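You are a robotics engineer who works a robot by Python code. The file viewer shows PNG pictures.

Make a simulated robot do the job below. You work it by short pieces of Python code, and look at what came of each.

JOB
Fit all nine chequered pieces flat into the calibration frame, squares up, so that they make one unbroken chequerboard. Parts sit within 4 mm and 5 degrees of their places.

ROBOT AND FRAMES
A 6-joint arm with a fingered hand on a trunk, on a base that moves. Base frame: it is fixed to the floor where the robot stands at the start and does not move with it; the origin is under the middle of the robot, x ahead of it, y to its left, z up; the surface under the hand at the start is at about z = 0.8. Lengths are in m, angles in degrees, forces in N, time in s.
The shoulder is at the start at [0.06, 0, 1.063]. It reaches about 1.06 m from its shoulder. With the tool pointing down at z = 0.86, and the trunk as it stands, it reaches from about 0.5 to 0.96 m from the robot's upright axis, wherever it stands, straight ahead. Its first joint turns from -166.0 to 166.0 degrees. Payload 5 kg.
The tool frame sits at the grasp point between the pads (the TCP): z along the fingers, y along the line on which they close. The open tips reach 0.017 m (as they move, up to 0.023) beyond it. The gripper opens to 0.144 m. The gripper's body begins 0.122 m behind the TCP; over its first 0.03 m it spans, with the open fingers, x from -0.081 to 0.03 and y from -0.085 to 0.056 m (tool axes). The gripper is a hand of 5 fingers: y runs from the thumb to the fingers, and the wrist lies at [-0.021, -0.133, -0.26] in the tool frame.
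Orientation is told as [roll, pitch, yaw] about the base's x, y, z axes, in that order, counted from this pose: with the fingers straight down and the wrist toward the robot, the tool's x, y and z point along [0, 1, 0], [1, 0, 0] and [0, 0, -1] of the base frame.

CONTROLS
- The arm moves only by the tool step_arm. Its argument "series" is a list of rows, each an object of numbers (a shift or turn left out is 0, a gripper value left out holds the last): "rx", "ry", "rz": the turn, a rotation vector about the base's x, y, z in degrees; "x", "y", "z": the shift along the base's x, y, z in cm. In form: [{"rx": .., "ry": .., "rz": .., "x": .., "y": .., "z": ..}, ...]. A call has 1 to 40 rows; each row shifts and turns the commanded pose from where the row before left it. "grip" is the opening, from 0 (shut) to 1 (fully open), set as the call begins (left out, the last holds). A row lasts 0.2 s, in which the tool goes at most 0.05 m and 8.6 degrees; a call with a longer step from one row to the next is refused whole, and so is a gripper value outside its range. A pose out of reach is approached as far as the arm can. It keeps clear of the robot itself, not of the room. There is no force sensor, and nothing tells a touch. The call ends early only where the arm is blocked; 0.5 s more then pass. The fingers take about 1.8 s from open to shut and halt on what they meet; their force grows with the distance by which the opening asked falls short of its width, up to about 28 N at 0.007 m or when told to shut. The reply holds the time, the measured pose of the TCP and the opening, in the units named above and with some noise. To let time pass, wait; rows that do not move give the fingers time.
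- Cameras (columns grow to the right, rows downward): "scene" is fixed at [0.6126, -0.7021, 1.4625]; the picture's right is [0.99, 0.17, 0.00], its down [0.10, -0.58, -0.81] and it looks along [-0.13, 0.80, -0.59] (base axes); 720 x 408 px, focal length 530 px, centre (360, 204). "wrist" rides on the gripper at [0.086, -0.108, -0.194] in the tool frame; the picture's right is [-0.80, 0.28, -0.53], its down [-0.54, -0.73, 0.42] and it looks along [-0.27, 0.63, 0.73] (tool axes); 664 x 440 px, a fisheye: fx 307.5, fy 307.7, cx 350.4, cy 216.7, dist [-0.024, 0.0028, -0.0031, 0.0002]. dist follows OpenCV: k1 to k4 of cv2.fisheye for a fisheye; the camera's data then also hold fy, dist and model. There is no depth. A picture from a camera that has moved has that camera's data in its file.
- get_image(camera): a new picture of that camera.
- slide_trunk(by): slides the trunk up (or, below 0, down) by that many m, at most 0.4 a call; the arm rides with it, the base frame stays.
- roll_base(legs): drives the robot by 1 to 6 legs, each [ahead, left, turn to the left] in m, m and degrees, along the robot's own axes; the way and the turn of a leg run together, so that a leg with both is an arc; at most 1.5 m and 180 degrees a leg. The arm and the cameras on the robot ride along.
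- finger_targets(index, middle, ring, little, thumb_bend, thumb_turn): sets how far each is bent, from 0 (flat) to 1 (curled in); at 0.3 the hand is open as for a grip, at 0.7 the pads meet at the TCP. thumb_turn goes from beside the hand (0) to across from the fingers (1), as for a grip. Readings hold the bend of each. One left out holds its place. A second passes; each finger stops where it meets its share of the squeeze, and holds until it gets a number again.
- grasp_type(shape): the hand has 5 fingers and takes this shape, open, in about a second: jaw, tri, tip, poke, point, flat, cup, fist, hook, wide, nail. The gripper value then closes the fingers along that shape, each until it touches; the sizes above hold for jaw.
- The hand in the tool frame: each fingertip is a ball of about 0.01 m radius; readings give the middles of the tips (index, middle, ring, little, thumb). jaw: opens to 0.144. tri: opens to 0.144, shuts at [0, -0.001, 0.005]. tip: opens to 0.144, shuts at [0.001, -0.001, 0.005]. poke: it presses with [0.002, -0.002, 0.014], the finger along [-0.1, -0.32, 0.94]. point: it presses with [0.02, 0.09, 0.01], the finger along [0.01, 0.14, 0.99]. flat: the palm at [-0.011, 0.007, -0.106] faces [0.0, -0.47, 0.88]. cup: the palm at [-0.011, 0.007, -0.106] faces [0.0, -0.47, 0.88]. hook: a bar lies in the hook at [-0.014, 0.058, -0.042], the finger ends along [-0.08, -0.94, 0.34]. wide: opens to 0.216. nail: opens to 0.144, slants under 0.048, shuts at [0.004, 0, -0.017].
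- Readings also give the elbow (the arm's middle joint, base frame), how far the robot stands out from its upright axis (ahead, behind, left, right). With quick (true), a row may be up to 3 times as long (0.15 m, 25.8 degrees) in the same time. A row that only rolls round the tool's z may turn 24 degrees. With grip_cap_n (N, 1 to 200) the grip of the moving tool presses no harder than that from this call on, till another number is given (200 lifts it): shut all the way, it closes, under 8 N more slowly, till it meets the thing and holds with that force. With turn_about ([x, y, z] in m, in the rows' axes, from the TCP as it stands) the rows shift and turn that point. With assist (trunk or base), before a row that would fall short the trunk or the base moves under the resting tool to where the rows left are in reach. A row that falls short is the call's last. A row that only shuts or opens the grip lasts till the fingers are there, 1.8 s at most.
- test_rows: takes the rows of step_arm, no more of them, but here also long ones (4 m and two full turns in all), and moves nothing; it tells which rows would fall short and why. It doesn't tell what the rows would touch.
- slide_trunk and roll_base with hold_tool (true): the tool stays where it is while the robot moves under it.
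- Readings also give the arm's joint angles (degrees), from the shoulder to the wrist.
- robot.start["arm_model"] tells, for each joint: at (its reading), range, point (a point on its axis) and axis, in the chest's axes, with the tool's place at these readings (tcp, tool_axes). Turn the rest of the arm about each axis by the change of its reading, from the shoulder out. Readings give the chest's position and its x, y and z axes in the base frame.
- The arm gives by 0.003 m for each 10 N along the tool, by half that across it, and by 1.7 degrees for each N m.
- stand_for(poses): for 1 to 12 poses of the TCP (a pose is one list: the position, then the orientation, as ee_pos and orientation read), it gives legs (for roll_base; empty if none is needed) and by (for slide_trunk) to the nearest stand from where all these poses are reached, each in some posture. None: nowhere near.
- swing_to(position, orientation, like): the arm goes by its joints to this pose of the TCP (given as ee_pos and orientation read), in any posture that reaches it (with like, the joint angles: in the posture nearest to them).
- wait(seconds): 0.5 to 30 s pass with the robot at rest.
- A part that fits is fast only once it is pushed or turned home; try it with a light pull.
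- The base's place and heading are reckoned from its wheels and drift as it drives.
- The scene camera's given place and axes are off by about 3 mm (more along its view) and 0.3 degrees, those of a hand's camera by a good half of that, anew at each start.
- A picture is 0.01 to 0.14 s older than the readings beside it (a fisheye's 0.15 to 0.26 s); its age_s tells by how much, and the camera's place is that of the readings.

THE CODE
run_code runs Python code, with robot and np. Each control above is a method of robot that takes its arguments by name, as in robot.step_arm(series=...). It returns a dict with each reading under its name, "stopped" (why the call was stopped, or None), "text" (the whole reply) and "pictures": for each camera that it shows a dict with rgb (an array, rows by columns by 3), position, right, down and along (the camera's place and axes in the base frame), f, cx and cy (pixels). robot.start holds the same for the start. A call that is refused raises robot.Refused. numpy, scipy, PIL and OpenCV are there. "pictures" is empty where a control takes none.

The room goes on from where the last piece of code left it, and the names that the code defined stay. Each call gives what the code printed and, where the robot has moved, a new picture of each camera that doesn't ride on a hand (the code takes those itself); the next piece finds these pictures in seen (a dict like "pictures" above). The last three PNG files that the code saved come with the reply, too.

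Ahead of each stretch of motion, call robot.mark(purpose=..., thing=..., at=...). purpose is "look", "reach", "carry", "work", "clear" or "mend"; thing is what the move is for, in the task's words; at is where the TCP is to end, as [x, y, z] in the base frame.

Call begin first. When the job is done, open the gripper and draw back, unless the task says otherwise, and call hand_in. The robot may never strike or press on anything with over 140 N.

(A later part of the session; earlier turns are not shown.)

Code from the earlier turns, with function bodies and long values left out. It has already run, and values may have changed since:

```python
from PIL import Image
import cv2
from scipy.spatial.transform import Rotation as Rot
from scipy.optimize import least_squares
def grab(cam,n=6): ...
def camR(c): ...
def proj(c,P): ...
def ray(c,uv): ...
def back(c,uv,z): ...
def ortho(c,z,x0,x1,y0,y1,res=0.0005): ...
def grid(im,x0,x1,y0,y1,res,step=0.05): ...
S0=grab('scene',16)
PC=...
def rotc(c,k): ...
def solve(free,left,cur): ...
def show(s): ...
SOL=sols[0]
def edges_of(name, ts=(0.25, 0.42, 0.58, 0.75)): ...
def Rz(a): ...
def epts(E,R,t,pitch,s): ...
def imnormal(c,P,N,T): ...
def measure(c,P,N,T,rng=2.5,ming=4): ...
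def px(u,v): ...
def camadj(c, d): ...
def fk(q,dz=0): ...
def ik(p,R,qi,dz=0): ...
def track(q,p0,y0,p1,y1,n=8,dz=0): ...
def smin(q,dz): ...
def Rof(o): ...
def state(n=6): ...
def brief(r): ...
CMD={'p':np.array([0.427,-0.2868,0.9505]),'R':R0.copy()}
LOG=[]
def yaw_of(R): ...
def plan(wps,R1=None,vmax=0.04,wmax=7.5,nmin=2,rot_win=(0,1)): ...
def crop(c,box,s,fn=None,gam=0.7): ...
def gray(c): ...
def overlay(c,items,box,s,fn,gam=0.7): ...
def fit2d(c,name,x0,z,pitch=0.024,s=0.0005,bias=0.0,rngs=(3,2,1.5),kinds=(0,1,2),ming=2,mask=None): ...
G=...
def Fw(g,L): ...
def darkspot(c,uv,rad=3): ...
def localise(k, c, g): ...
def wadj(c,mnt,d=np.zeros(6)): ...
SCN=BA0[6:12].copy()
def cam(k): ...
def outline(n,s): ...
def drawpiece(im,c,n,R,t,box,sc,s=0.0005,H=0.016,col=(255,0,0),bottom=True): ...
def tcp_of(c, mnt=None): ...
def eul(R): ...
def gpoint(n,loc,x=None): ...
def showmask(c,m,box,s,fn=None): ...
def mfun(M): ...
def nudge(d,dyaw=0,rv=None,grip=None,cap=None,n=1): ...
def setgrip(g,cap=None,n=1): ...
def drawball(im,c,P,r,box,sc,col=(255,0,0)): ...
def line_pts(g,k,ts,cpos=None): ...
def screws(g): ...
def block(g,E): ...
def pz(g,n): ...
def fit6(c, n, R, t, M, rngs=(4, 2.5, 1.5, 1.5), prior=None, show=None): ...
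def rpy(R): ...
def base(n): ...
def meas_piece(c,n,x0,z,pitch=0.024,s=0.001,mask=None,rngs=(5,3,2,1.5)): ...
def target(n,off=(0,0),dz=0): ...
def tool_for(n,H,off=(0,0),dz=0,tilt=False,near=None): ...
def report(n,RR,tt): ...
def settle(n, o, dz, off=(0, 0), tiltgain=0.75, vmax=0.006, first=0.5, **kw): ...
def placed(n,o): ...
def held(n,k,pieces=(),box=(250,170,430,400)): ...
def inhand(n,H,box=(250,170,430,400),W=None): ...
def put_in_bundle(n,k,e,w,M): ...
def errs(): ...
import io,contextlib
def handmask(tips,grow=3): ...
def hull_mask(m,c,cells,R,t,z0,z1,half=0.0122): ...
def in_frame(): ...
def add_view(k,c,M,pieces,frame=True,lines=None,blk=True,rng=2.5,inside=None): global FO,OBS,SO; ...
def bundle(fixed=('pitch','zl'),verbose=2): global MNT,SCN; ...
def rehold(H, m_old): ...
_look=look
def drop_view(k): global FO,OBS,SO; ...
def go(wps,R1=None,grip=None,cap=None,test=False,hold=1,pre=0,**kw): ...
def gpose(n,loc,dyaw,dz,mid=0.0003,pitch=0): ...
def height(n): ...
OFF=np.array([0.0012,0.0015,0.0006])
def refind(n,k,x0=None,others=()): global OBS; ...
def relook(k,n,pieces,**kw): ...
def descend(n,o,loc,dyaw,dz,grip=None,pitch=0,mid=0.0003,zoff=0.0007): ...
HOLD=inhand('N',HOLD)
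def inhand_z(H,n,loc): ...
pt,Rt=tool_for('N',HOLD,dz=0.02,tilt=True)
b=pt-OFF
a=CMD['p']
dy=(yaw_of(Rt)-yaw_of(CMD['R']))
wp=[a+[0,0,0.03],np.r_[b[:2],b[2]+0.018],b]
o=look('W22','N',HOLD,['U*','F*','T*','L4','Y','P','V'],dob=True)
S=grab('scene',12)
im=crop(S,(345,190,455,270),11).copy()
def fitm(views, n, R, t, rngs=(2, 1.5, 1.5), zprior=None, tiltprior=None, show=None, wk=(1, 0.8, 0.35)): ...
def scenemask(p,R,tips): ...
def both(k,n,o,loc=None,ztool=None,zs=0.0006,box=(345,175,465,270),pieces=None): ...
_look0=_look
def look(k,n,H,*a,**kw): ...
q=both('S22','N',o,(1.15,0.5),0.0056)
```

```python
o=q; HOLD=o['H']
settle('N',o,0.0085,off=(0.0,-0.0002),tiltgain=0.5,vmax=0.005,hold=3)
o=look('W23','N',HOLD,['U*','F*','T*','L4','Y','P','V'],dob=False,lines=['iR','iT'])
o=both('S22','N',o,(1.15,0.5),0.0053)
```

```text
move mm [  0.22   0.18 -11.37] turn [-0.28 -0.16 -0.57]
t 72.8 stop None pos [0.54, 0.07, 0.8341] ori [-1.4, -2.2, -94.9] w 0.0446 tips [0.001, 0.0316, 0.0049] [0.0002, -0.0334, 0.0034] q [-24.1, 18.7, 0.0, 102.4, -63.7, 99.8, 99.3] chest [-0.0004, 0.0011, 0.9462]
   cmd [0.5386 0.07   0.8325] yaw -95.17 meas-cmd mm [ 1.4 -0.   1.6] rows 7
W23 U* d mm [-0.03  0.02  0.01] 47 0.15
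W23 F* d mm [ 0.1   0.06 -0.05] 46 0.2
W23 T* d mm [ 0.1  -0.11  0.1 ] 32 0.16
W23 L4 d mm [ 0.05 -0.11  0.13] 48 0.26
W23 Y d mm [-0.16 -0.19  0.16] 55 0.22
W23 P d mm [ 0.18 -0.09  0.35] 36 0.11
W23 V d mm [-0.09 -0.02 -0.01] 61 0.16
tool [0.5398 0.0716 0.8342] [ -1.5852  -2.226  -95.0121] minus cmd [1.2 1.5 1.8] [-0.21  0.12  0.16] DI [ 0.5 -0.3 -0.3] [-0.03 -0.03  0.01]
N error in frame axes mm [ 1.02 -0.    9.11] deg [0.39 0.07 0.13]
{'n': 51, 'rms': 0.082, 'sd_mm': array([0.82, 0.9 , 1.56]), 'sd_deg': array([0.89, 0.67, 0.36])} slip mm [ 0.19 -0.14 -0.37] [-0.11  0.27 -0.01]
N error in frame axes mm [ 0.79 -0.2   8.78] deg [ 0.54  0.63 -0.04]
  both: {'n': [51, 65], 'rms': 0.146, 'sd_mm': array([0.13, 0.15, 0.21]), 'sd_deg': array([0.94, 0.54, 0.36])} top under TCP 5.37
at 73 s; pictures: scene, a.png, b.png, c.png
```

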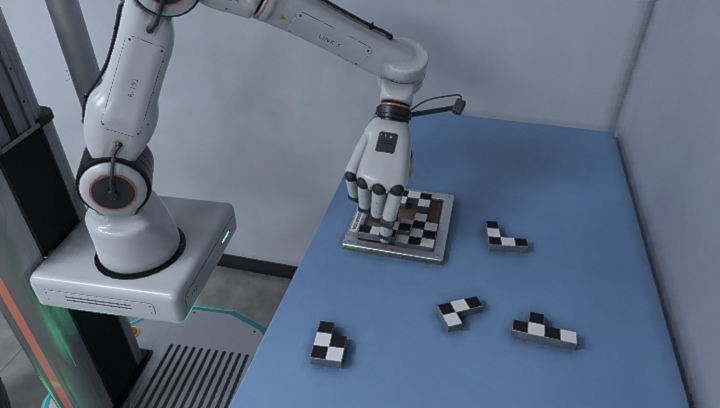

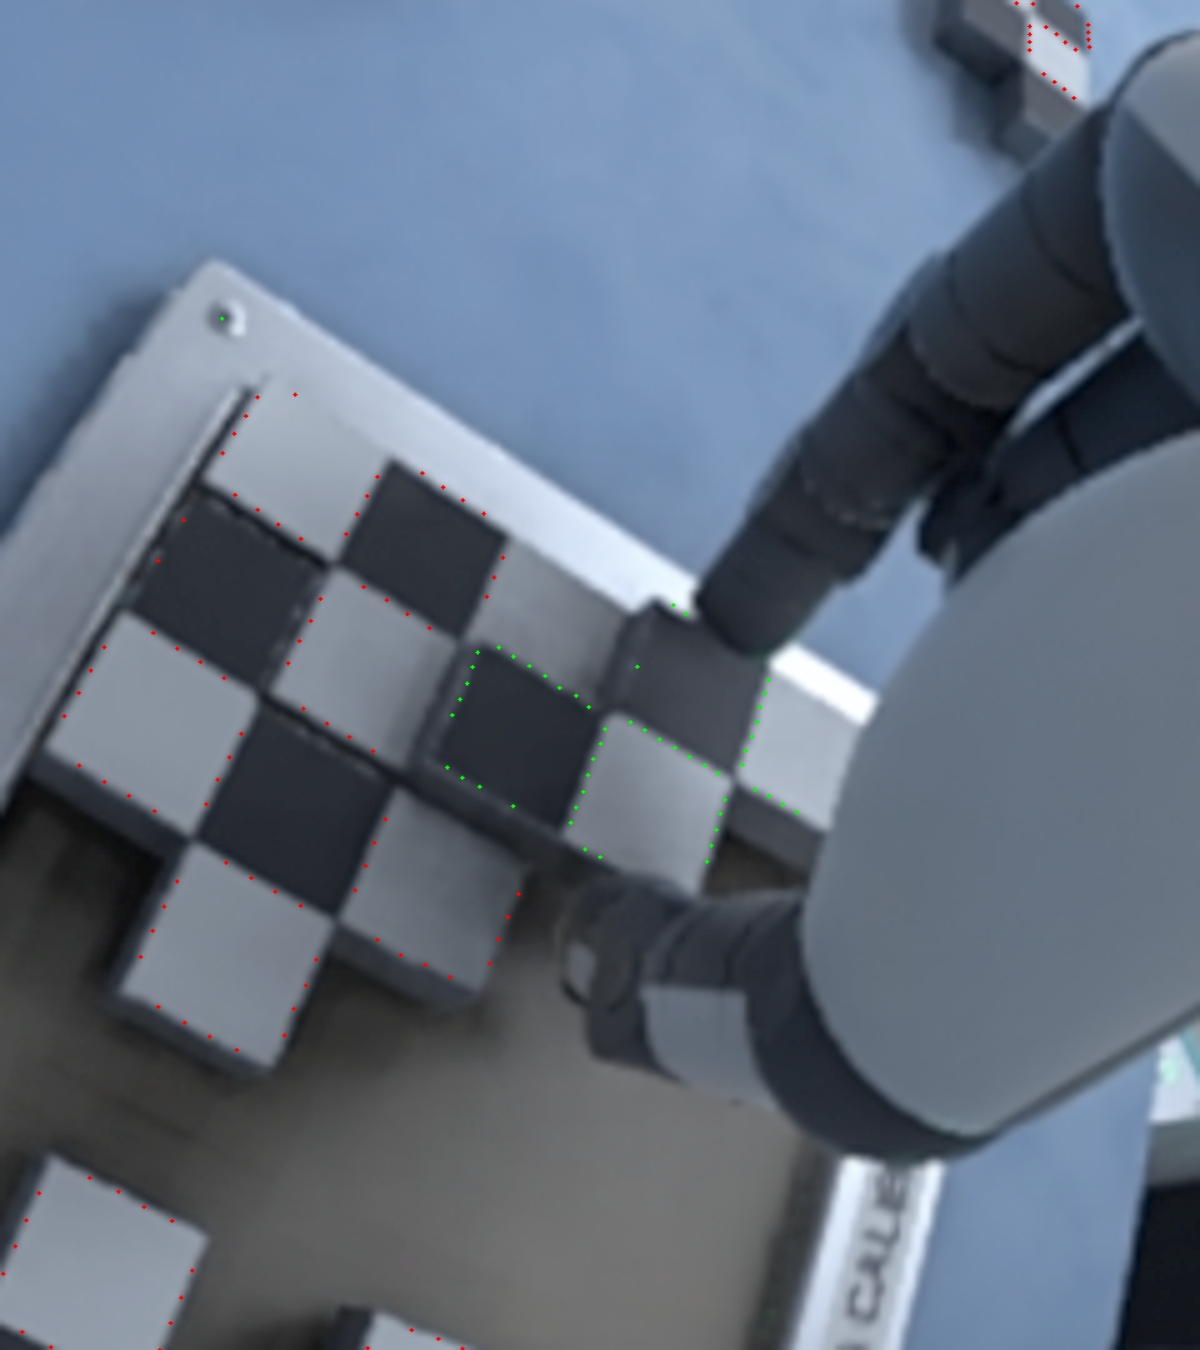

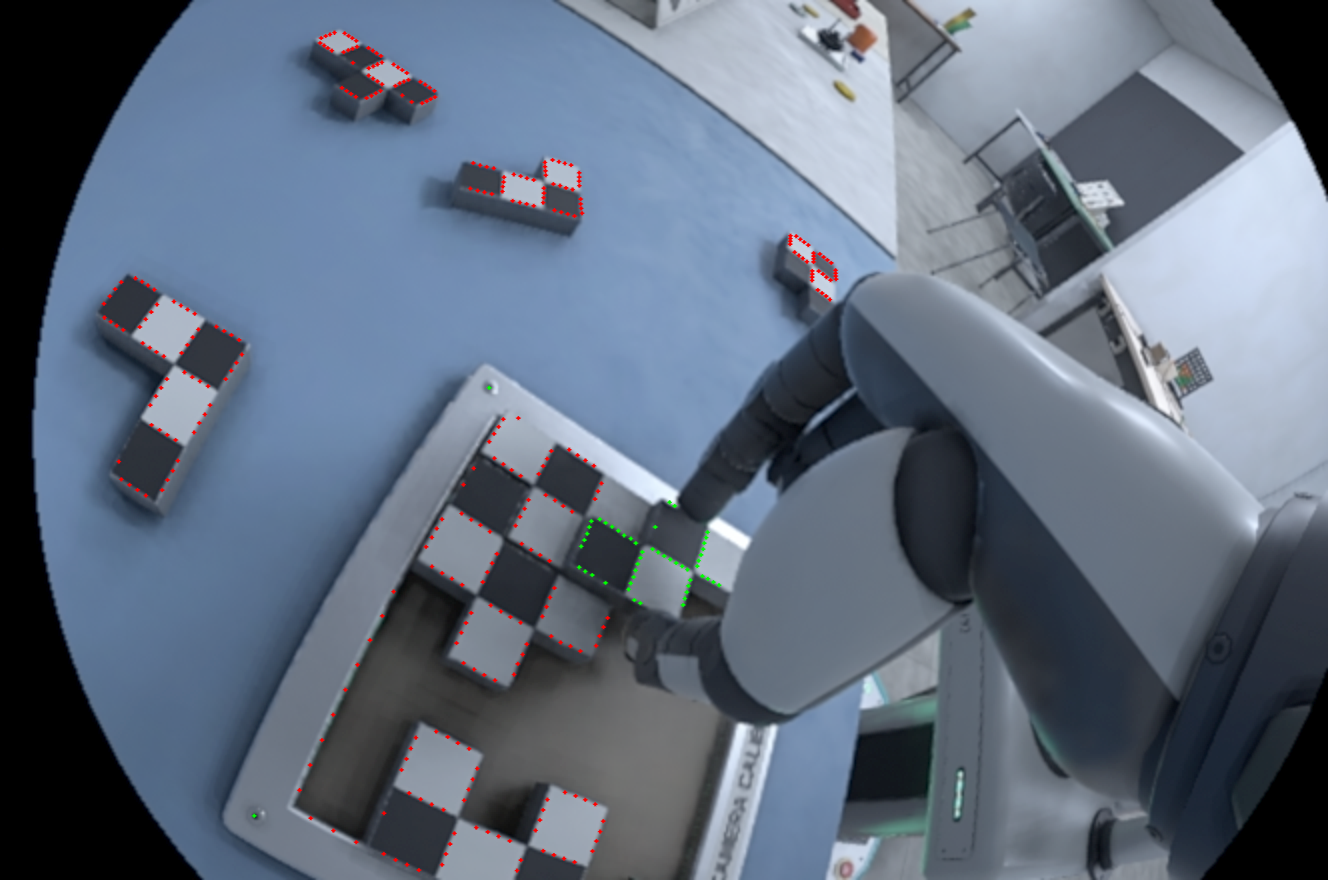

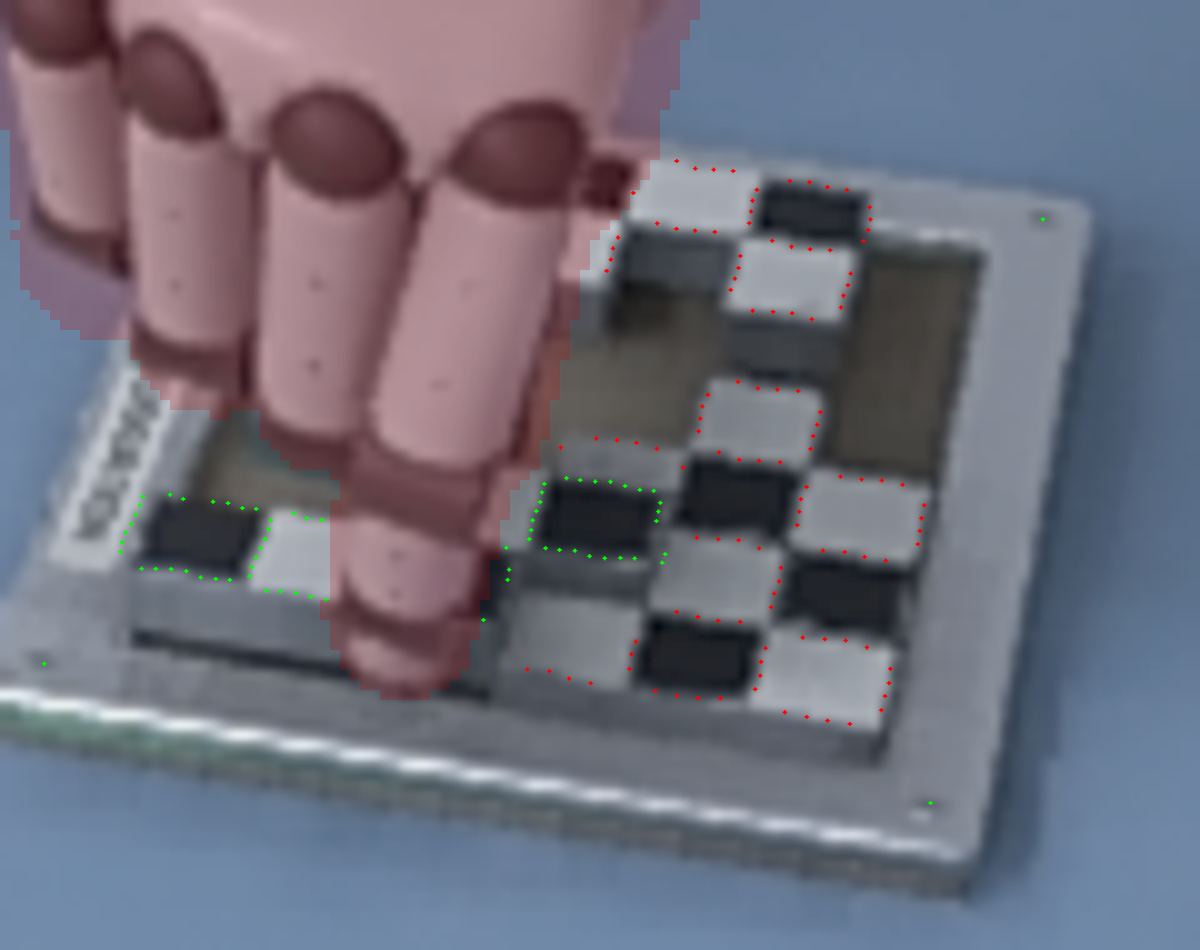

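```python
HOLD=o['H']
settle('N',o,0.0022,off=(0.0003,-0.0003),tiltgain=0.4,vmax=0.004,hold=3)
o=look('W24','N',HOLD,['U*','F*','T*','L4','Y','P','V'],dob=False,lines=['iR','iT'])
o=both('S22','N',o,(1.15,0.5),0.0053)
```

```text
move mm [-0.52 -0.04 -6.57] turn [-0.22 -0.25  0.04]
t 73.9 stop None pos [0.5383, 0.0711, 0.8283] ori [-1.0, -2.7, -95.1] w 0.0445 tips [0.0008, 0.0304, 0.0049] [0.0002, -0.0334, 0.0034] q [-24.6, 19.0, 0.0, 103.2, -64.0, 98.9, 101.1] chest [-0.0006, 0.0012, 0.9463]
   cmd [0.5381 0.07   0.8259] yaw -95.14 meas-cmd mm [0.2 1.1 2.4] rows 5
W24 U* d mm [-0.03 -0.    0.03] 46 0.13
W24 F* d mm [ 0.03  0.02 -0.13] 44 0.19
W24 T* d mm [ 0.07  0.01 -0.04] 32 0.14
W24 L4 d mm [ 0.02 -0.08  0.08] 48 0.24
W24 Y d mm [-0.13 -0.19  0.16] 56 0.22
W24 P d mm [ 0.19 -0.05 -0.07] 35 0.12
W24 V d mm [-0.07 -0.02 -0.01] 61 0.16
tool [0.5393 0.0717 0.8283] [ -0.9147  -2.7973 -95.0366] minus cmd [1.2 1.7 2.4] [ 0.2  -0.24  0.11] DI [ 0.6 -0.   0.9] [-0.12  0.   -0.08]
N error in frame axes mm [ 5.24  5.94 12.36] deg [ 3.66  0.09 -1.66]
{'n': 46, 'rms': 0.223, 'sd_mm': array([0.54, 0.64, 1.03]), 'sd_deg': array([0.7 , 0.81, 0.39])} slip mm [  5.02  -4.64 -10.72] [ 3.71 -0.22  1.57]
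N error in frame axes mm [0.59 0.19 3.02] deg [ 0.37 -0.21 -0.43]
  both: {'n': [46, 59], 'rms': 0.15, 'sd_mm': array([0.13, 0.14, 0.21]), 'sd_deg': array([1.04, 0.57, 0.4 ])} top under TCP 5.08
at 74 s; pictures: scene, a.png, b.png, c.png
```

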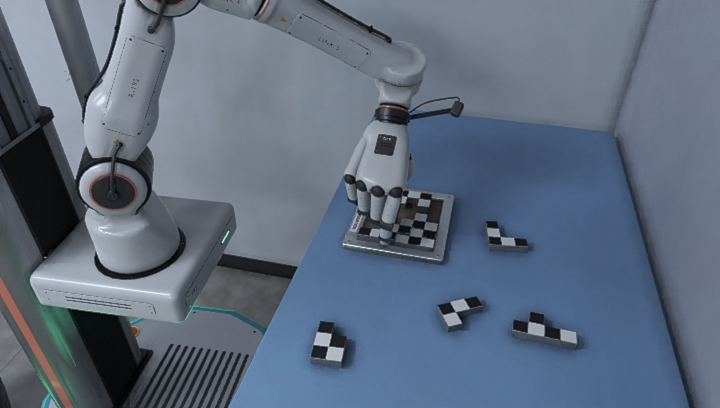

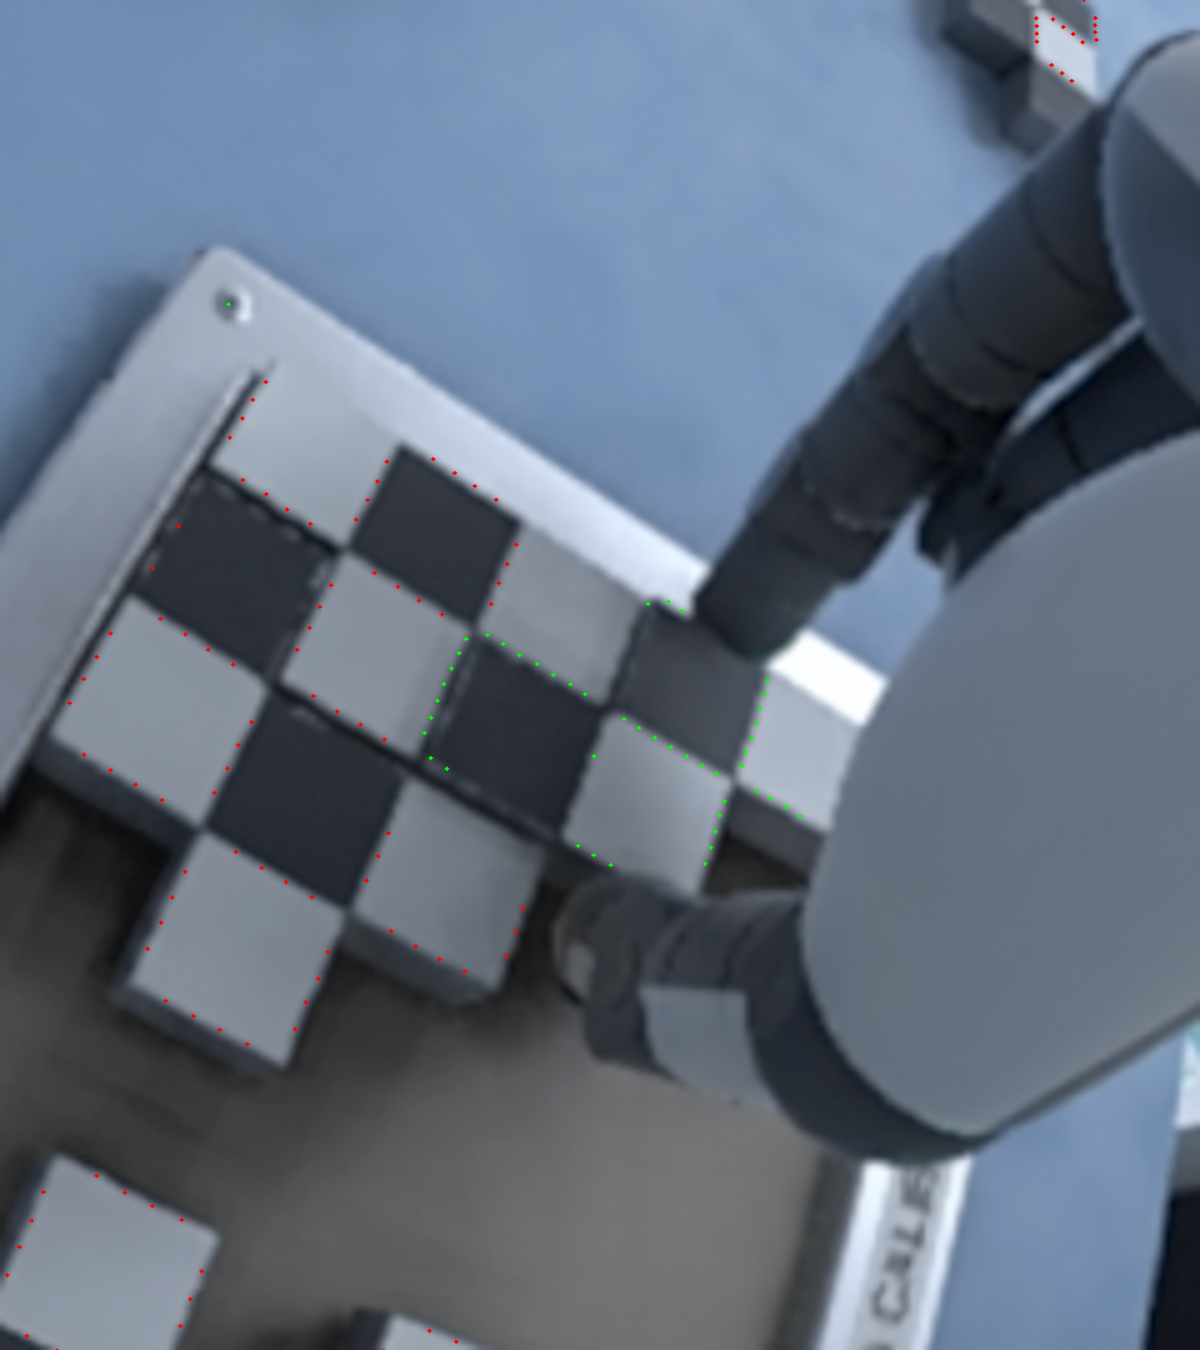

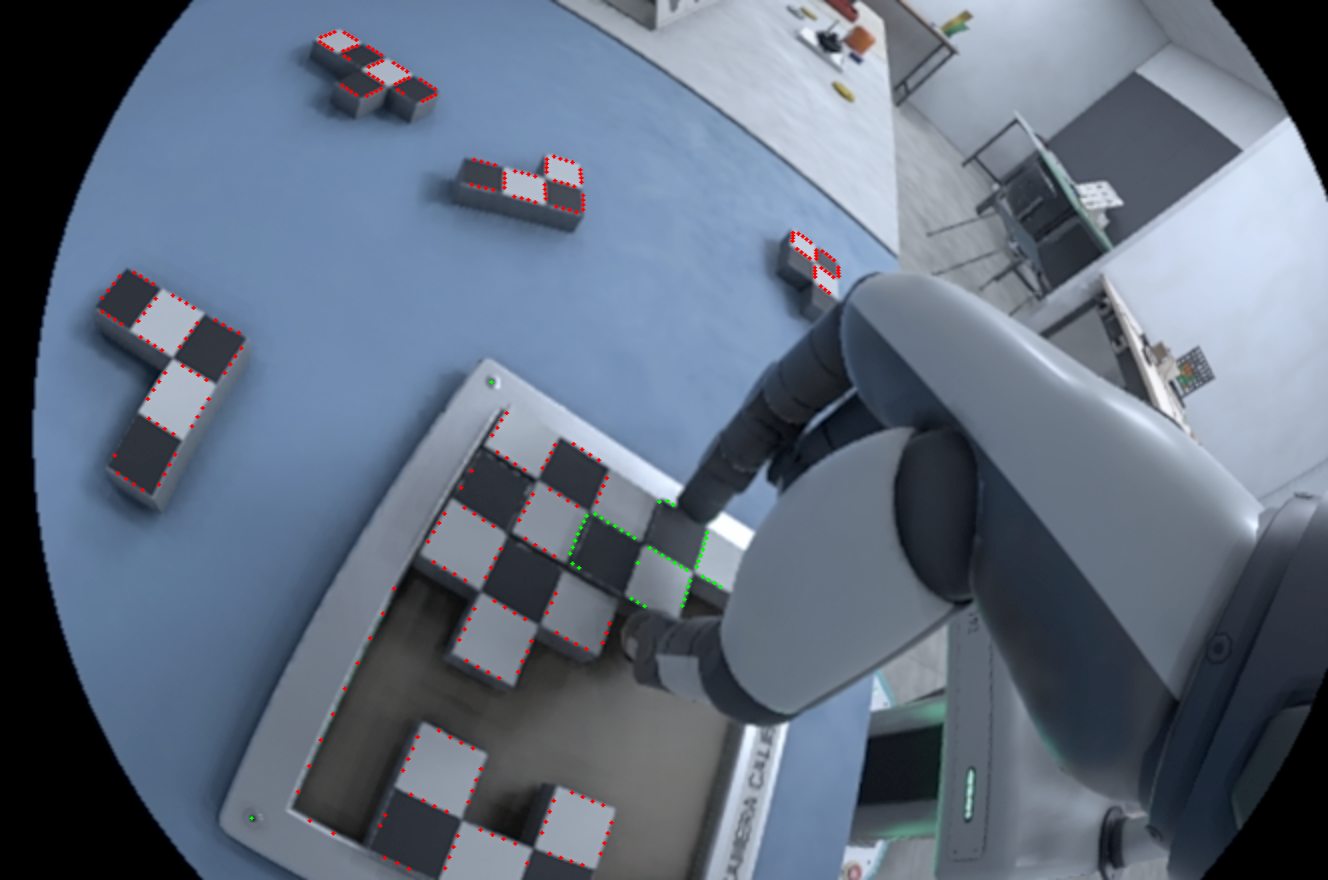

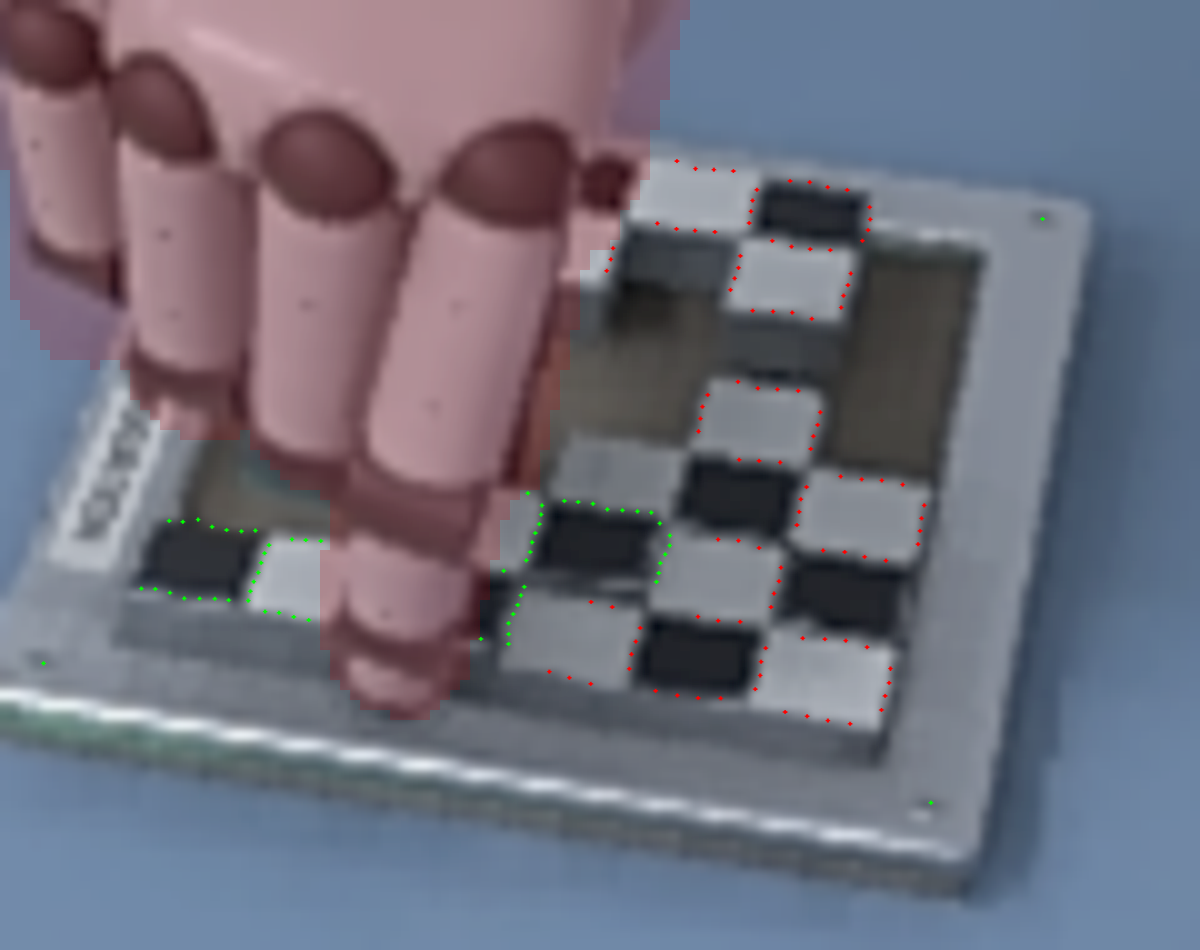

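```python
_edges_of=edges_of
SKIP=[True]
def edges_of(name,ts=(0.25,0.42,0.58,0.75)):
    E=_edges_of(name,ts)
    if SKIP[0] and name in SOL:
        occ={(0,6)}|{x for n in in_frame() if n!=name for x in SOL[n][3]}; kk,ox,oy=SOL[name][:3]
        nb=np.round((E[:,:2]+0.5*E[:,4:6])@Rz(90*kk)[:2,:2].T+[ox,oy]).astype(int)
        E=E[[not(e[6]==2 and tuple(q) in occ) for e,q in zip(E,nb)]]
    return E
report('N',o['R']@HOLD[0],o['p']+o['R']@HOLD[1])
o['H']=HOLD; o['RR'],o['tt']=o['R']@HOLD[0],o['p']+o['R']@HOLD[1]
o=both('S22','N',o,(1.15,0.5),0.0053)
```

```text
N error in frame axes mm [ 0.41 -0.18  2.79] deg [-0.03 -0.03 -0.02]
N error in frame axes mm [0.54 0.13 2.94] deg [ 0.06  0.09 -0.21]
  both: {'n': [33, 38], 'rms': 0.091, 'sd_mm': array([0.13, 0.15, 0.21]), 'sd_deg': array([1.05, 0.59, 0.4 ])} top under TCP 5.21
at 74 s; pictures: c.png
```

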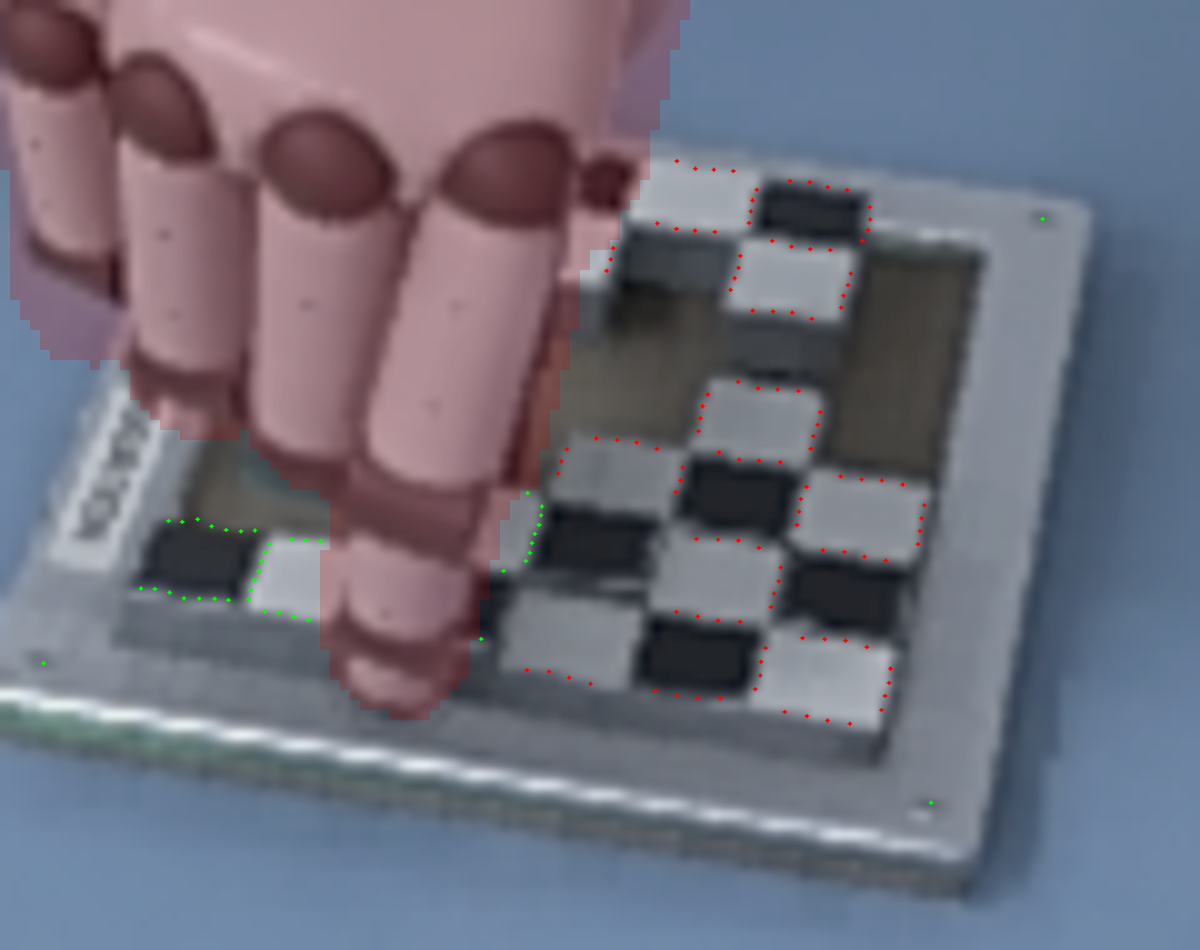

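```python
def after_release(n,k,pieces,lines=None,sk='S22'):
    # the piece is expected flat in its place
    o=look(k,None,None,pieces,dob=False,lines=[] if lines is None else lines); Rp,tp=target(n)
    o['H']=(o['R'].T@Rp,o['R'].T@(tp-o['p'])); o['RR'],o['tt']=Rp,tp
    o=both(sk,n,o); return o
robot.mark(purpose='clear',thing='N-shaped chequered piece',at=(o['p']+[0,0,0.025]).tolist())
setgrip(0.39,n=2)
o=after_release('N','W25',['U*','F*','T*','L4','Y','P','V'],['iR','iT'])
```

```text
t 75.3 stop None pos [0.5381, 0.0711, 0.8282] ori [-1.0, -2.7, -95.0] w 0.0545 tips [0.0014, 0.0365, 0.0063] [0.0006, -0.0386, 0.0036] q [-24.6, 19.0, 0.0, 103.2, -64.0, 98.9, 101.1] chest [-0.0005, 0.0012, 0.9463]
W25 U* d mm [-0.05 -0.03  0.03] 45 0.14
W25 F* d mm [ 0.05  0.06 -0.08] 49 0.17
W25 T* d mm [ 0.    0.   -0.06] 44 0.14
W25 L4 d mm [ 0.01 -0.02  0.03] 48 0.24
W25 Y d mm [-0.12 -0.17  0.17] 56 0.22
W25 P d mm [ 0.15 -0.07 -0.04] 38 0.11
W25 V d mm [-0.07 -0.   -0.05] 60 0.14
tool [0.539  0.0717 0.828 ] [ -0.9702  -2.7929 -95.0205] minus cmd [0.9 1.7 2.1] [ 0.15 -0.23  0.12] DI [ 0.4 -0.1  0.7] [-0.11  0.   -0.07]
N error in frame axes mm [ 0.66  0.84 -0.06] deg [-0.18  0.14  0.22]
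  both: {'n': [45, 45], 'rms': 0.095, 'sd_mm': array([0.13, 0.14, 0.22]), 'sd_deg': array([0.69, 0.51, 0.3 ])} top under TCP 8.14
at 75 s; pictures: scene, a.png, b.png, c.png
```

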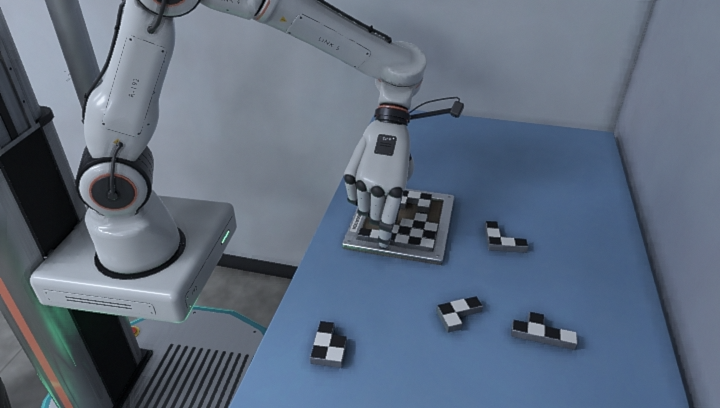

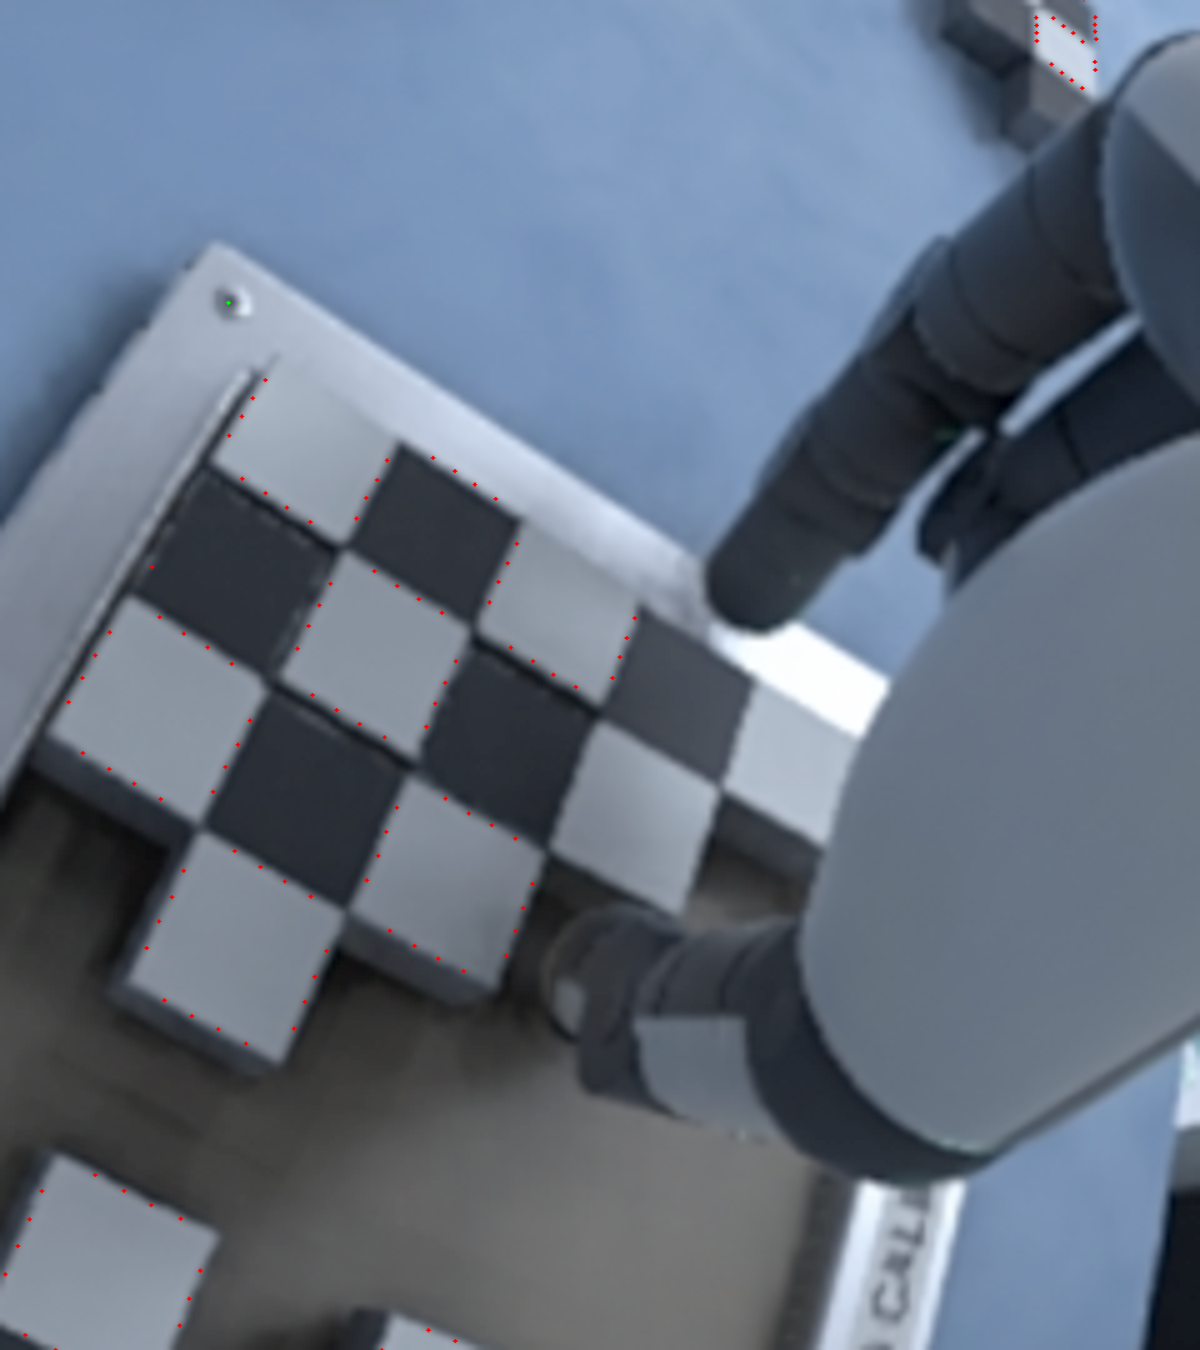

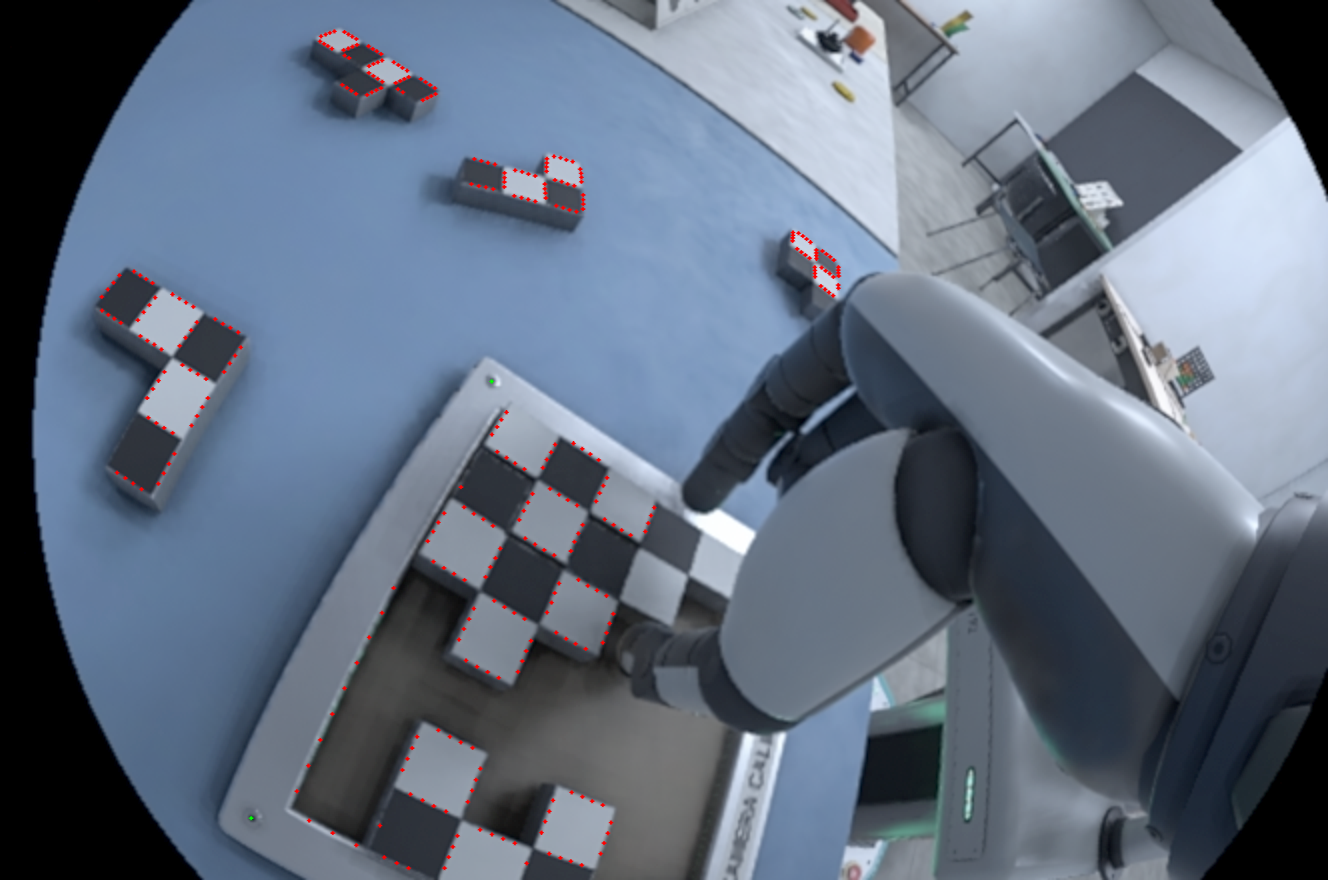

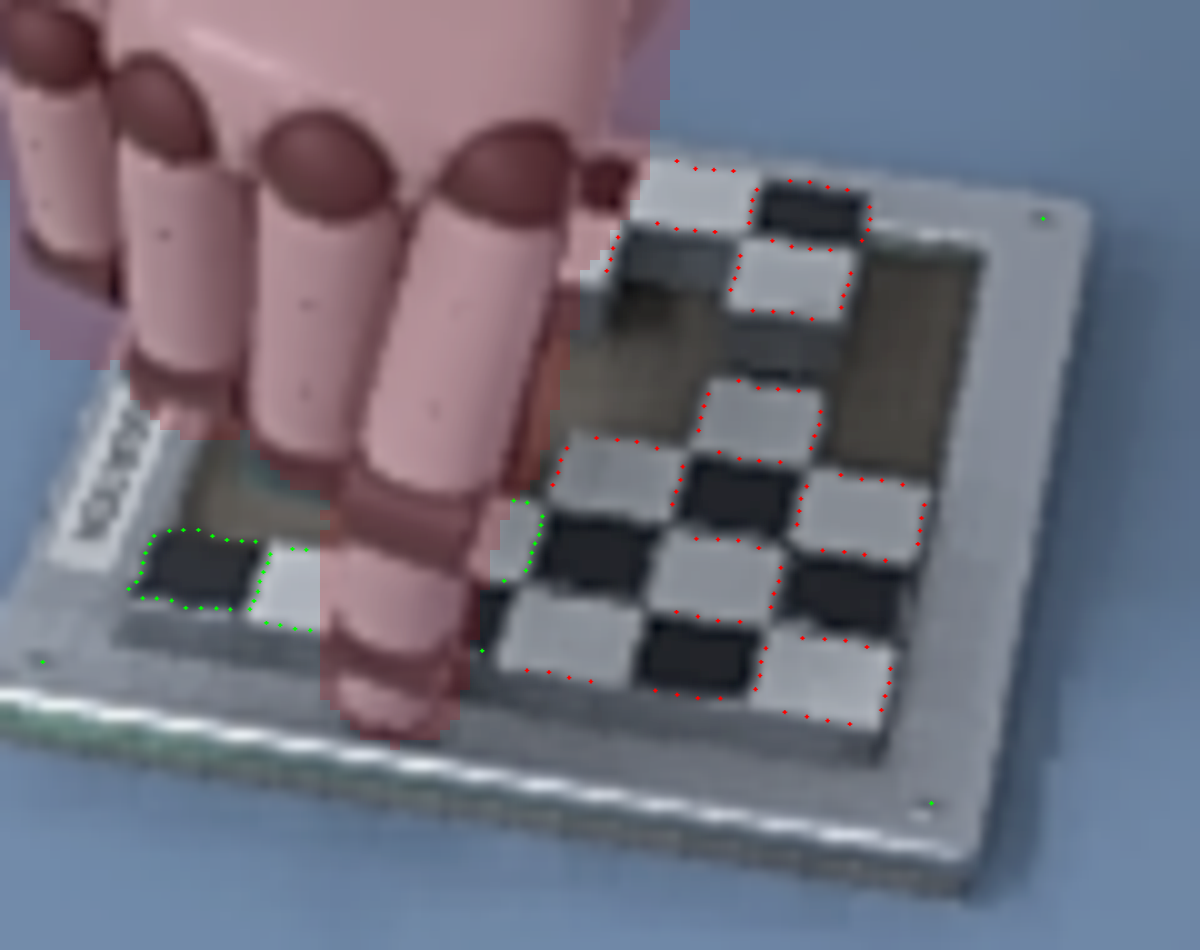

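```python
d=Rz(G['fa'])@np.array([0,-0.0066,0.0003])
robot.mark(purpose='work',thing='N-shaped chequered piece',at=(o['p']+d).tolist())
go([CMD['p']+d],vmax=0.003,hold=3)
o=after_release('N','W26',['U*','F*','T*','L4','Y','P','V'],['iR','iT'])
```

```text
t 76.8 stop None pos [0.5386, 0.0639, 0.8275] ori [-1.0, -2.7, -95.0] w 0.0549 tips [0.0006, 0.0364, 0.0063] [-0.0008, -0.0387, 0.0043] q [-23.9, 18.6, 0.0, 103.8, -63.8, 98.1, 101.0] chest [-0.0005, 0.0012, 0.9462]
   cmd [0.5375 0.0634 0.8262] yaw -95.14 meas-cmd mm [1.1 0.5 1.3] rows 7
W26 U* d mm [-0.05 -0.09  0.12] 37 0.12
W26 F* d mm [ 0.03  0.05 -0.08] 49 0.17
W26 T* d mm [ 0.04  0.   -0.01] 47 0.16
W26 L4 d mm [-0.03 -0.01  0.  ] 47 0.24
W26 Y d mm [-0.1  -0.15  0.17] 53 0.19
W26 P d mm [ 0.16 -0.03 -0.09] 35 0.13
W26 V d mm [-0.03 -0.01  0.  ] 60 0.14
tool [0.5387 0.066  0.8271] [ -1.035   -2.6256 -95.0205] minus cmd [1.2 2.5 0.9] [ 0.08 -0.07  0.12] DI [ 0.6  1.1 -1.1] [-0.09 -0.01  0.  ]
N error in frame axes mm [ 0.49 -0.84 -0.04] deg [ 0.02  0.14 -0.47]
  both: {'n': [40, 45], 'rms': 0.096, 'sd_mm': array([0.14, 0.16, 0.25]), 'sd_deg': array([0.85, 0.6 , 0.34])} top under TCP 6.93
at 77 s; pictures: scene, a.png, b.png, c.png
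```

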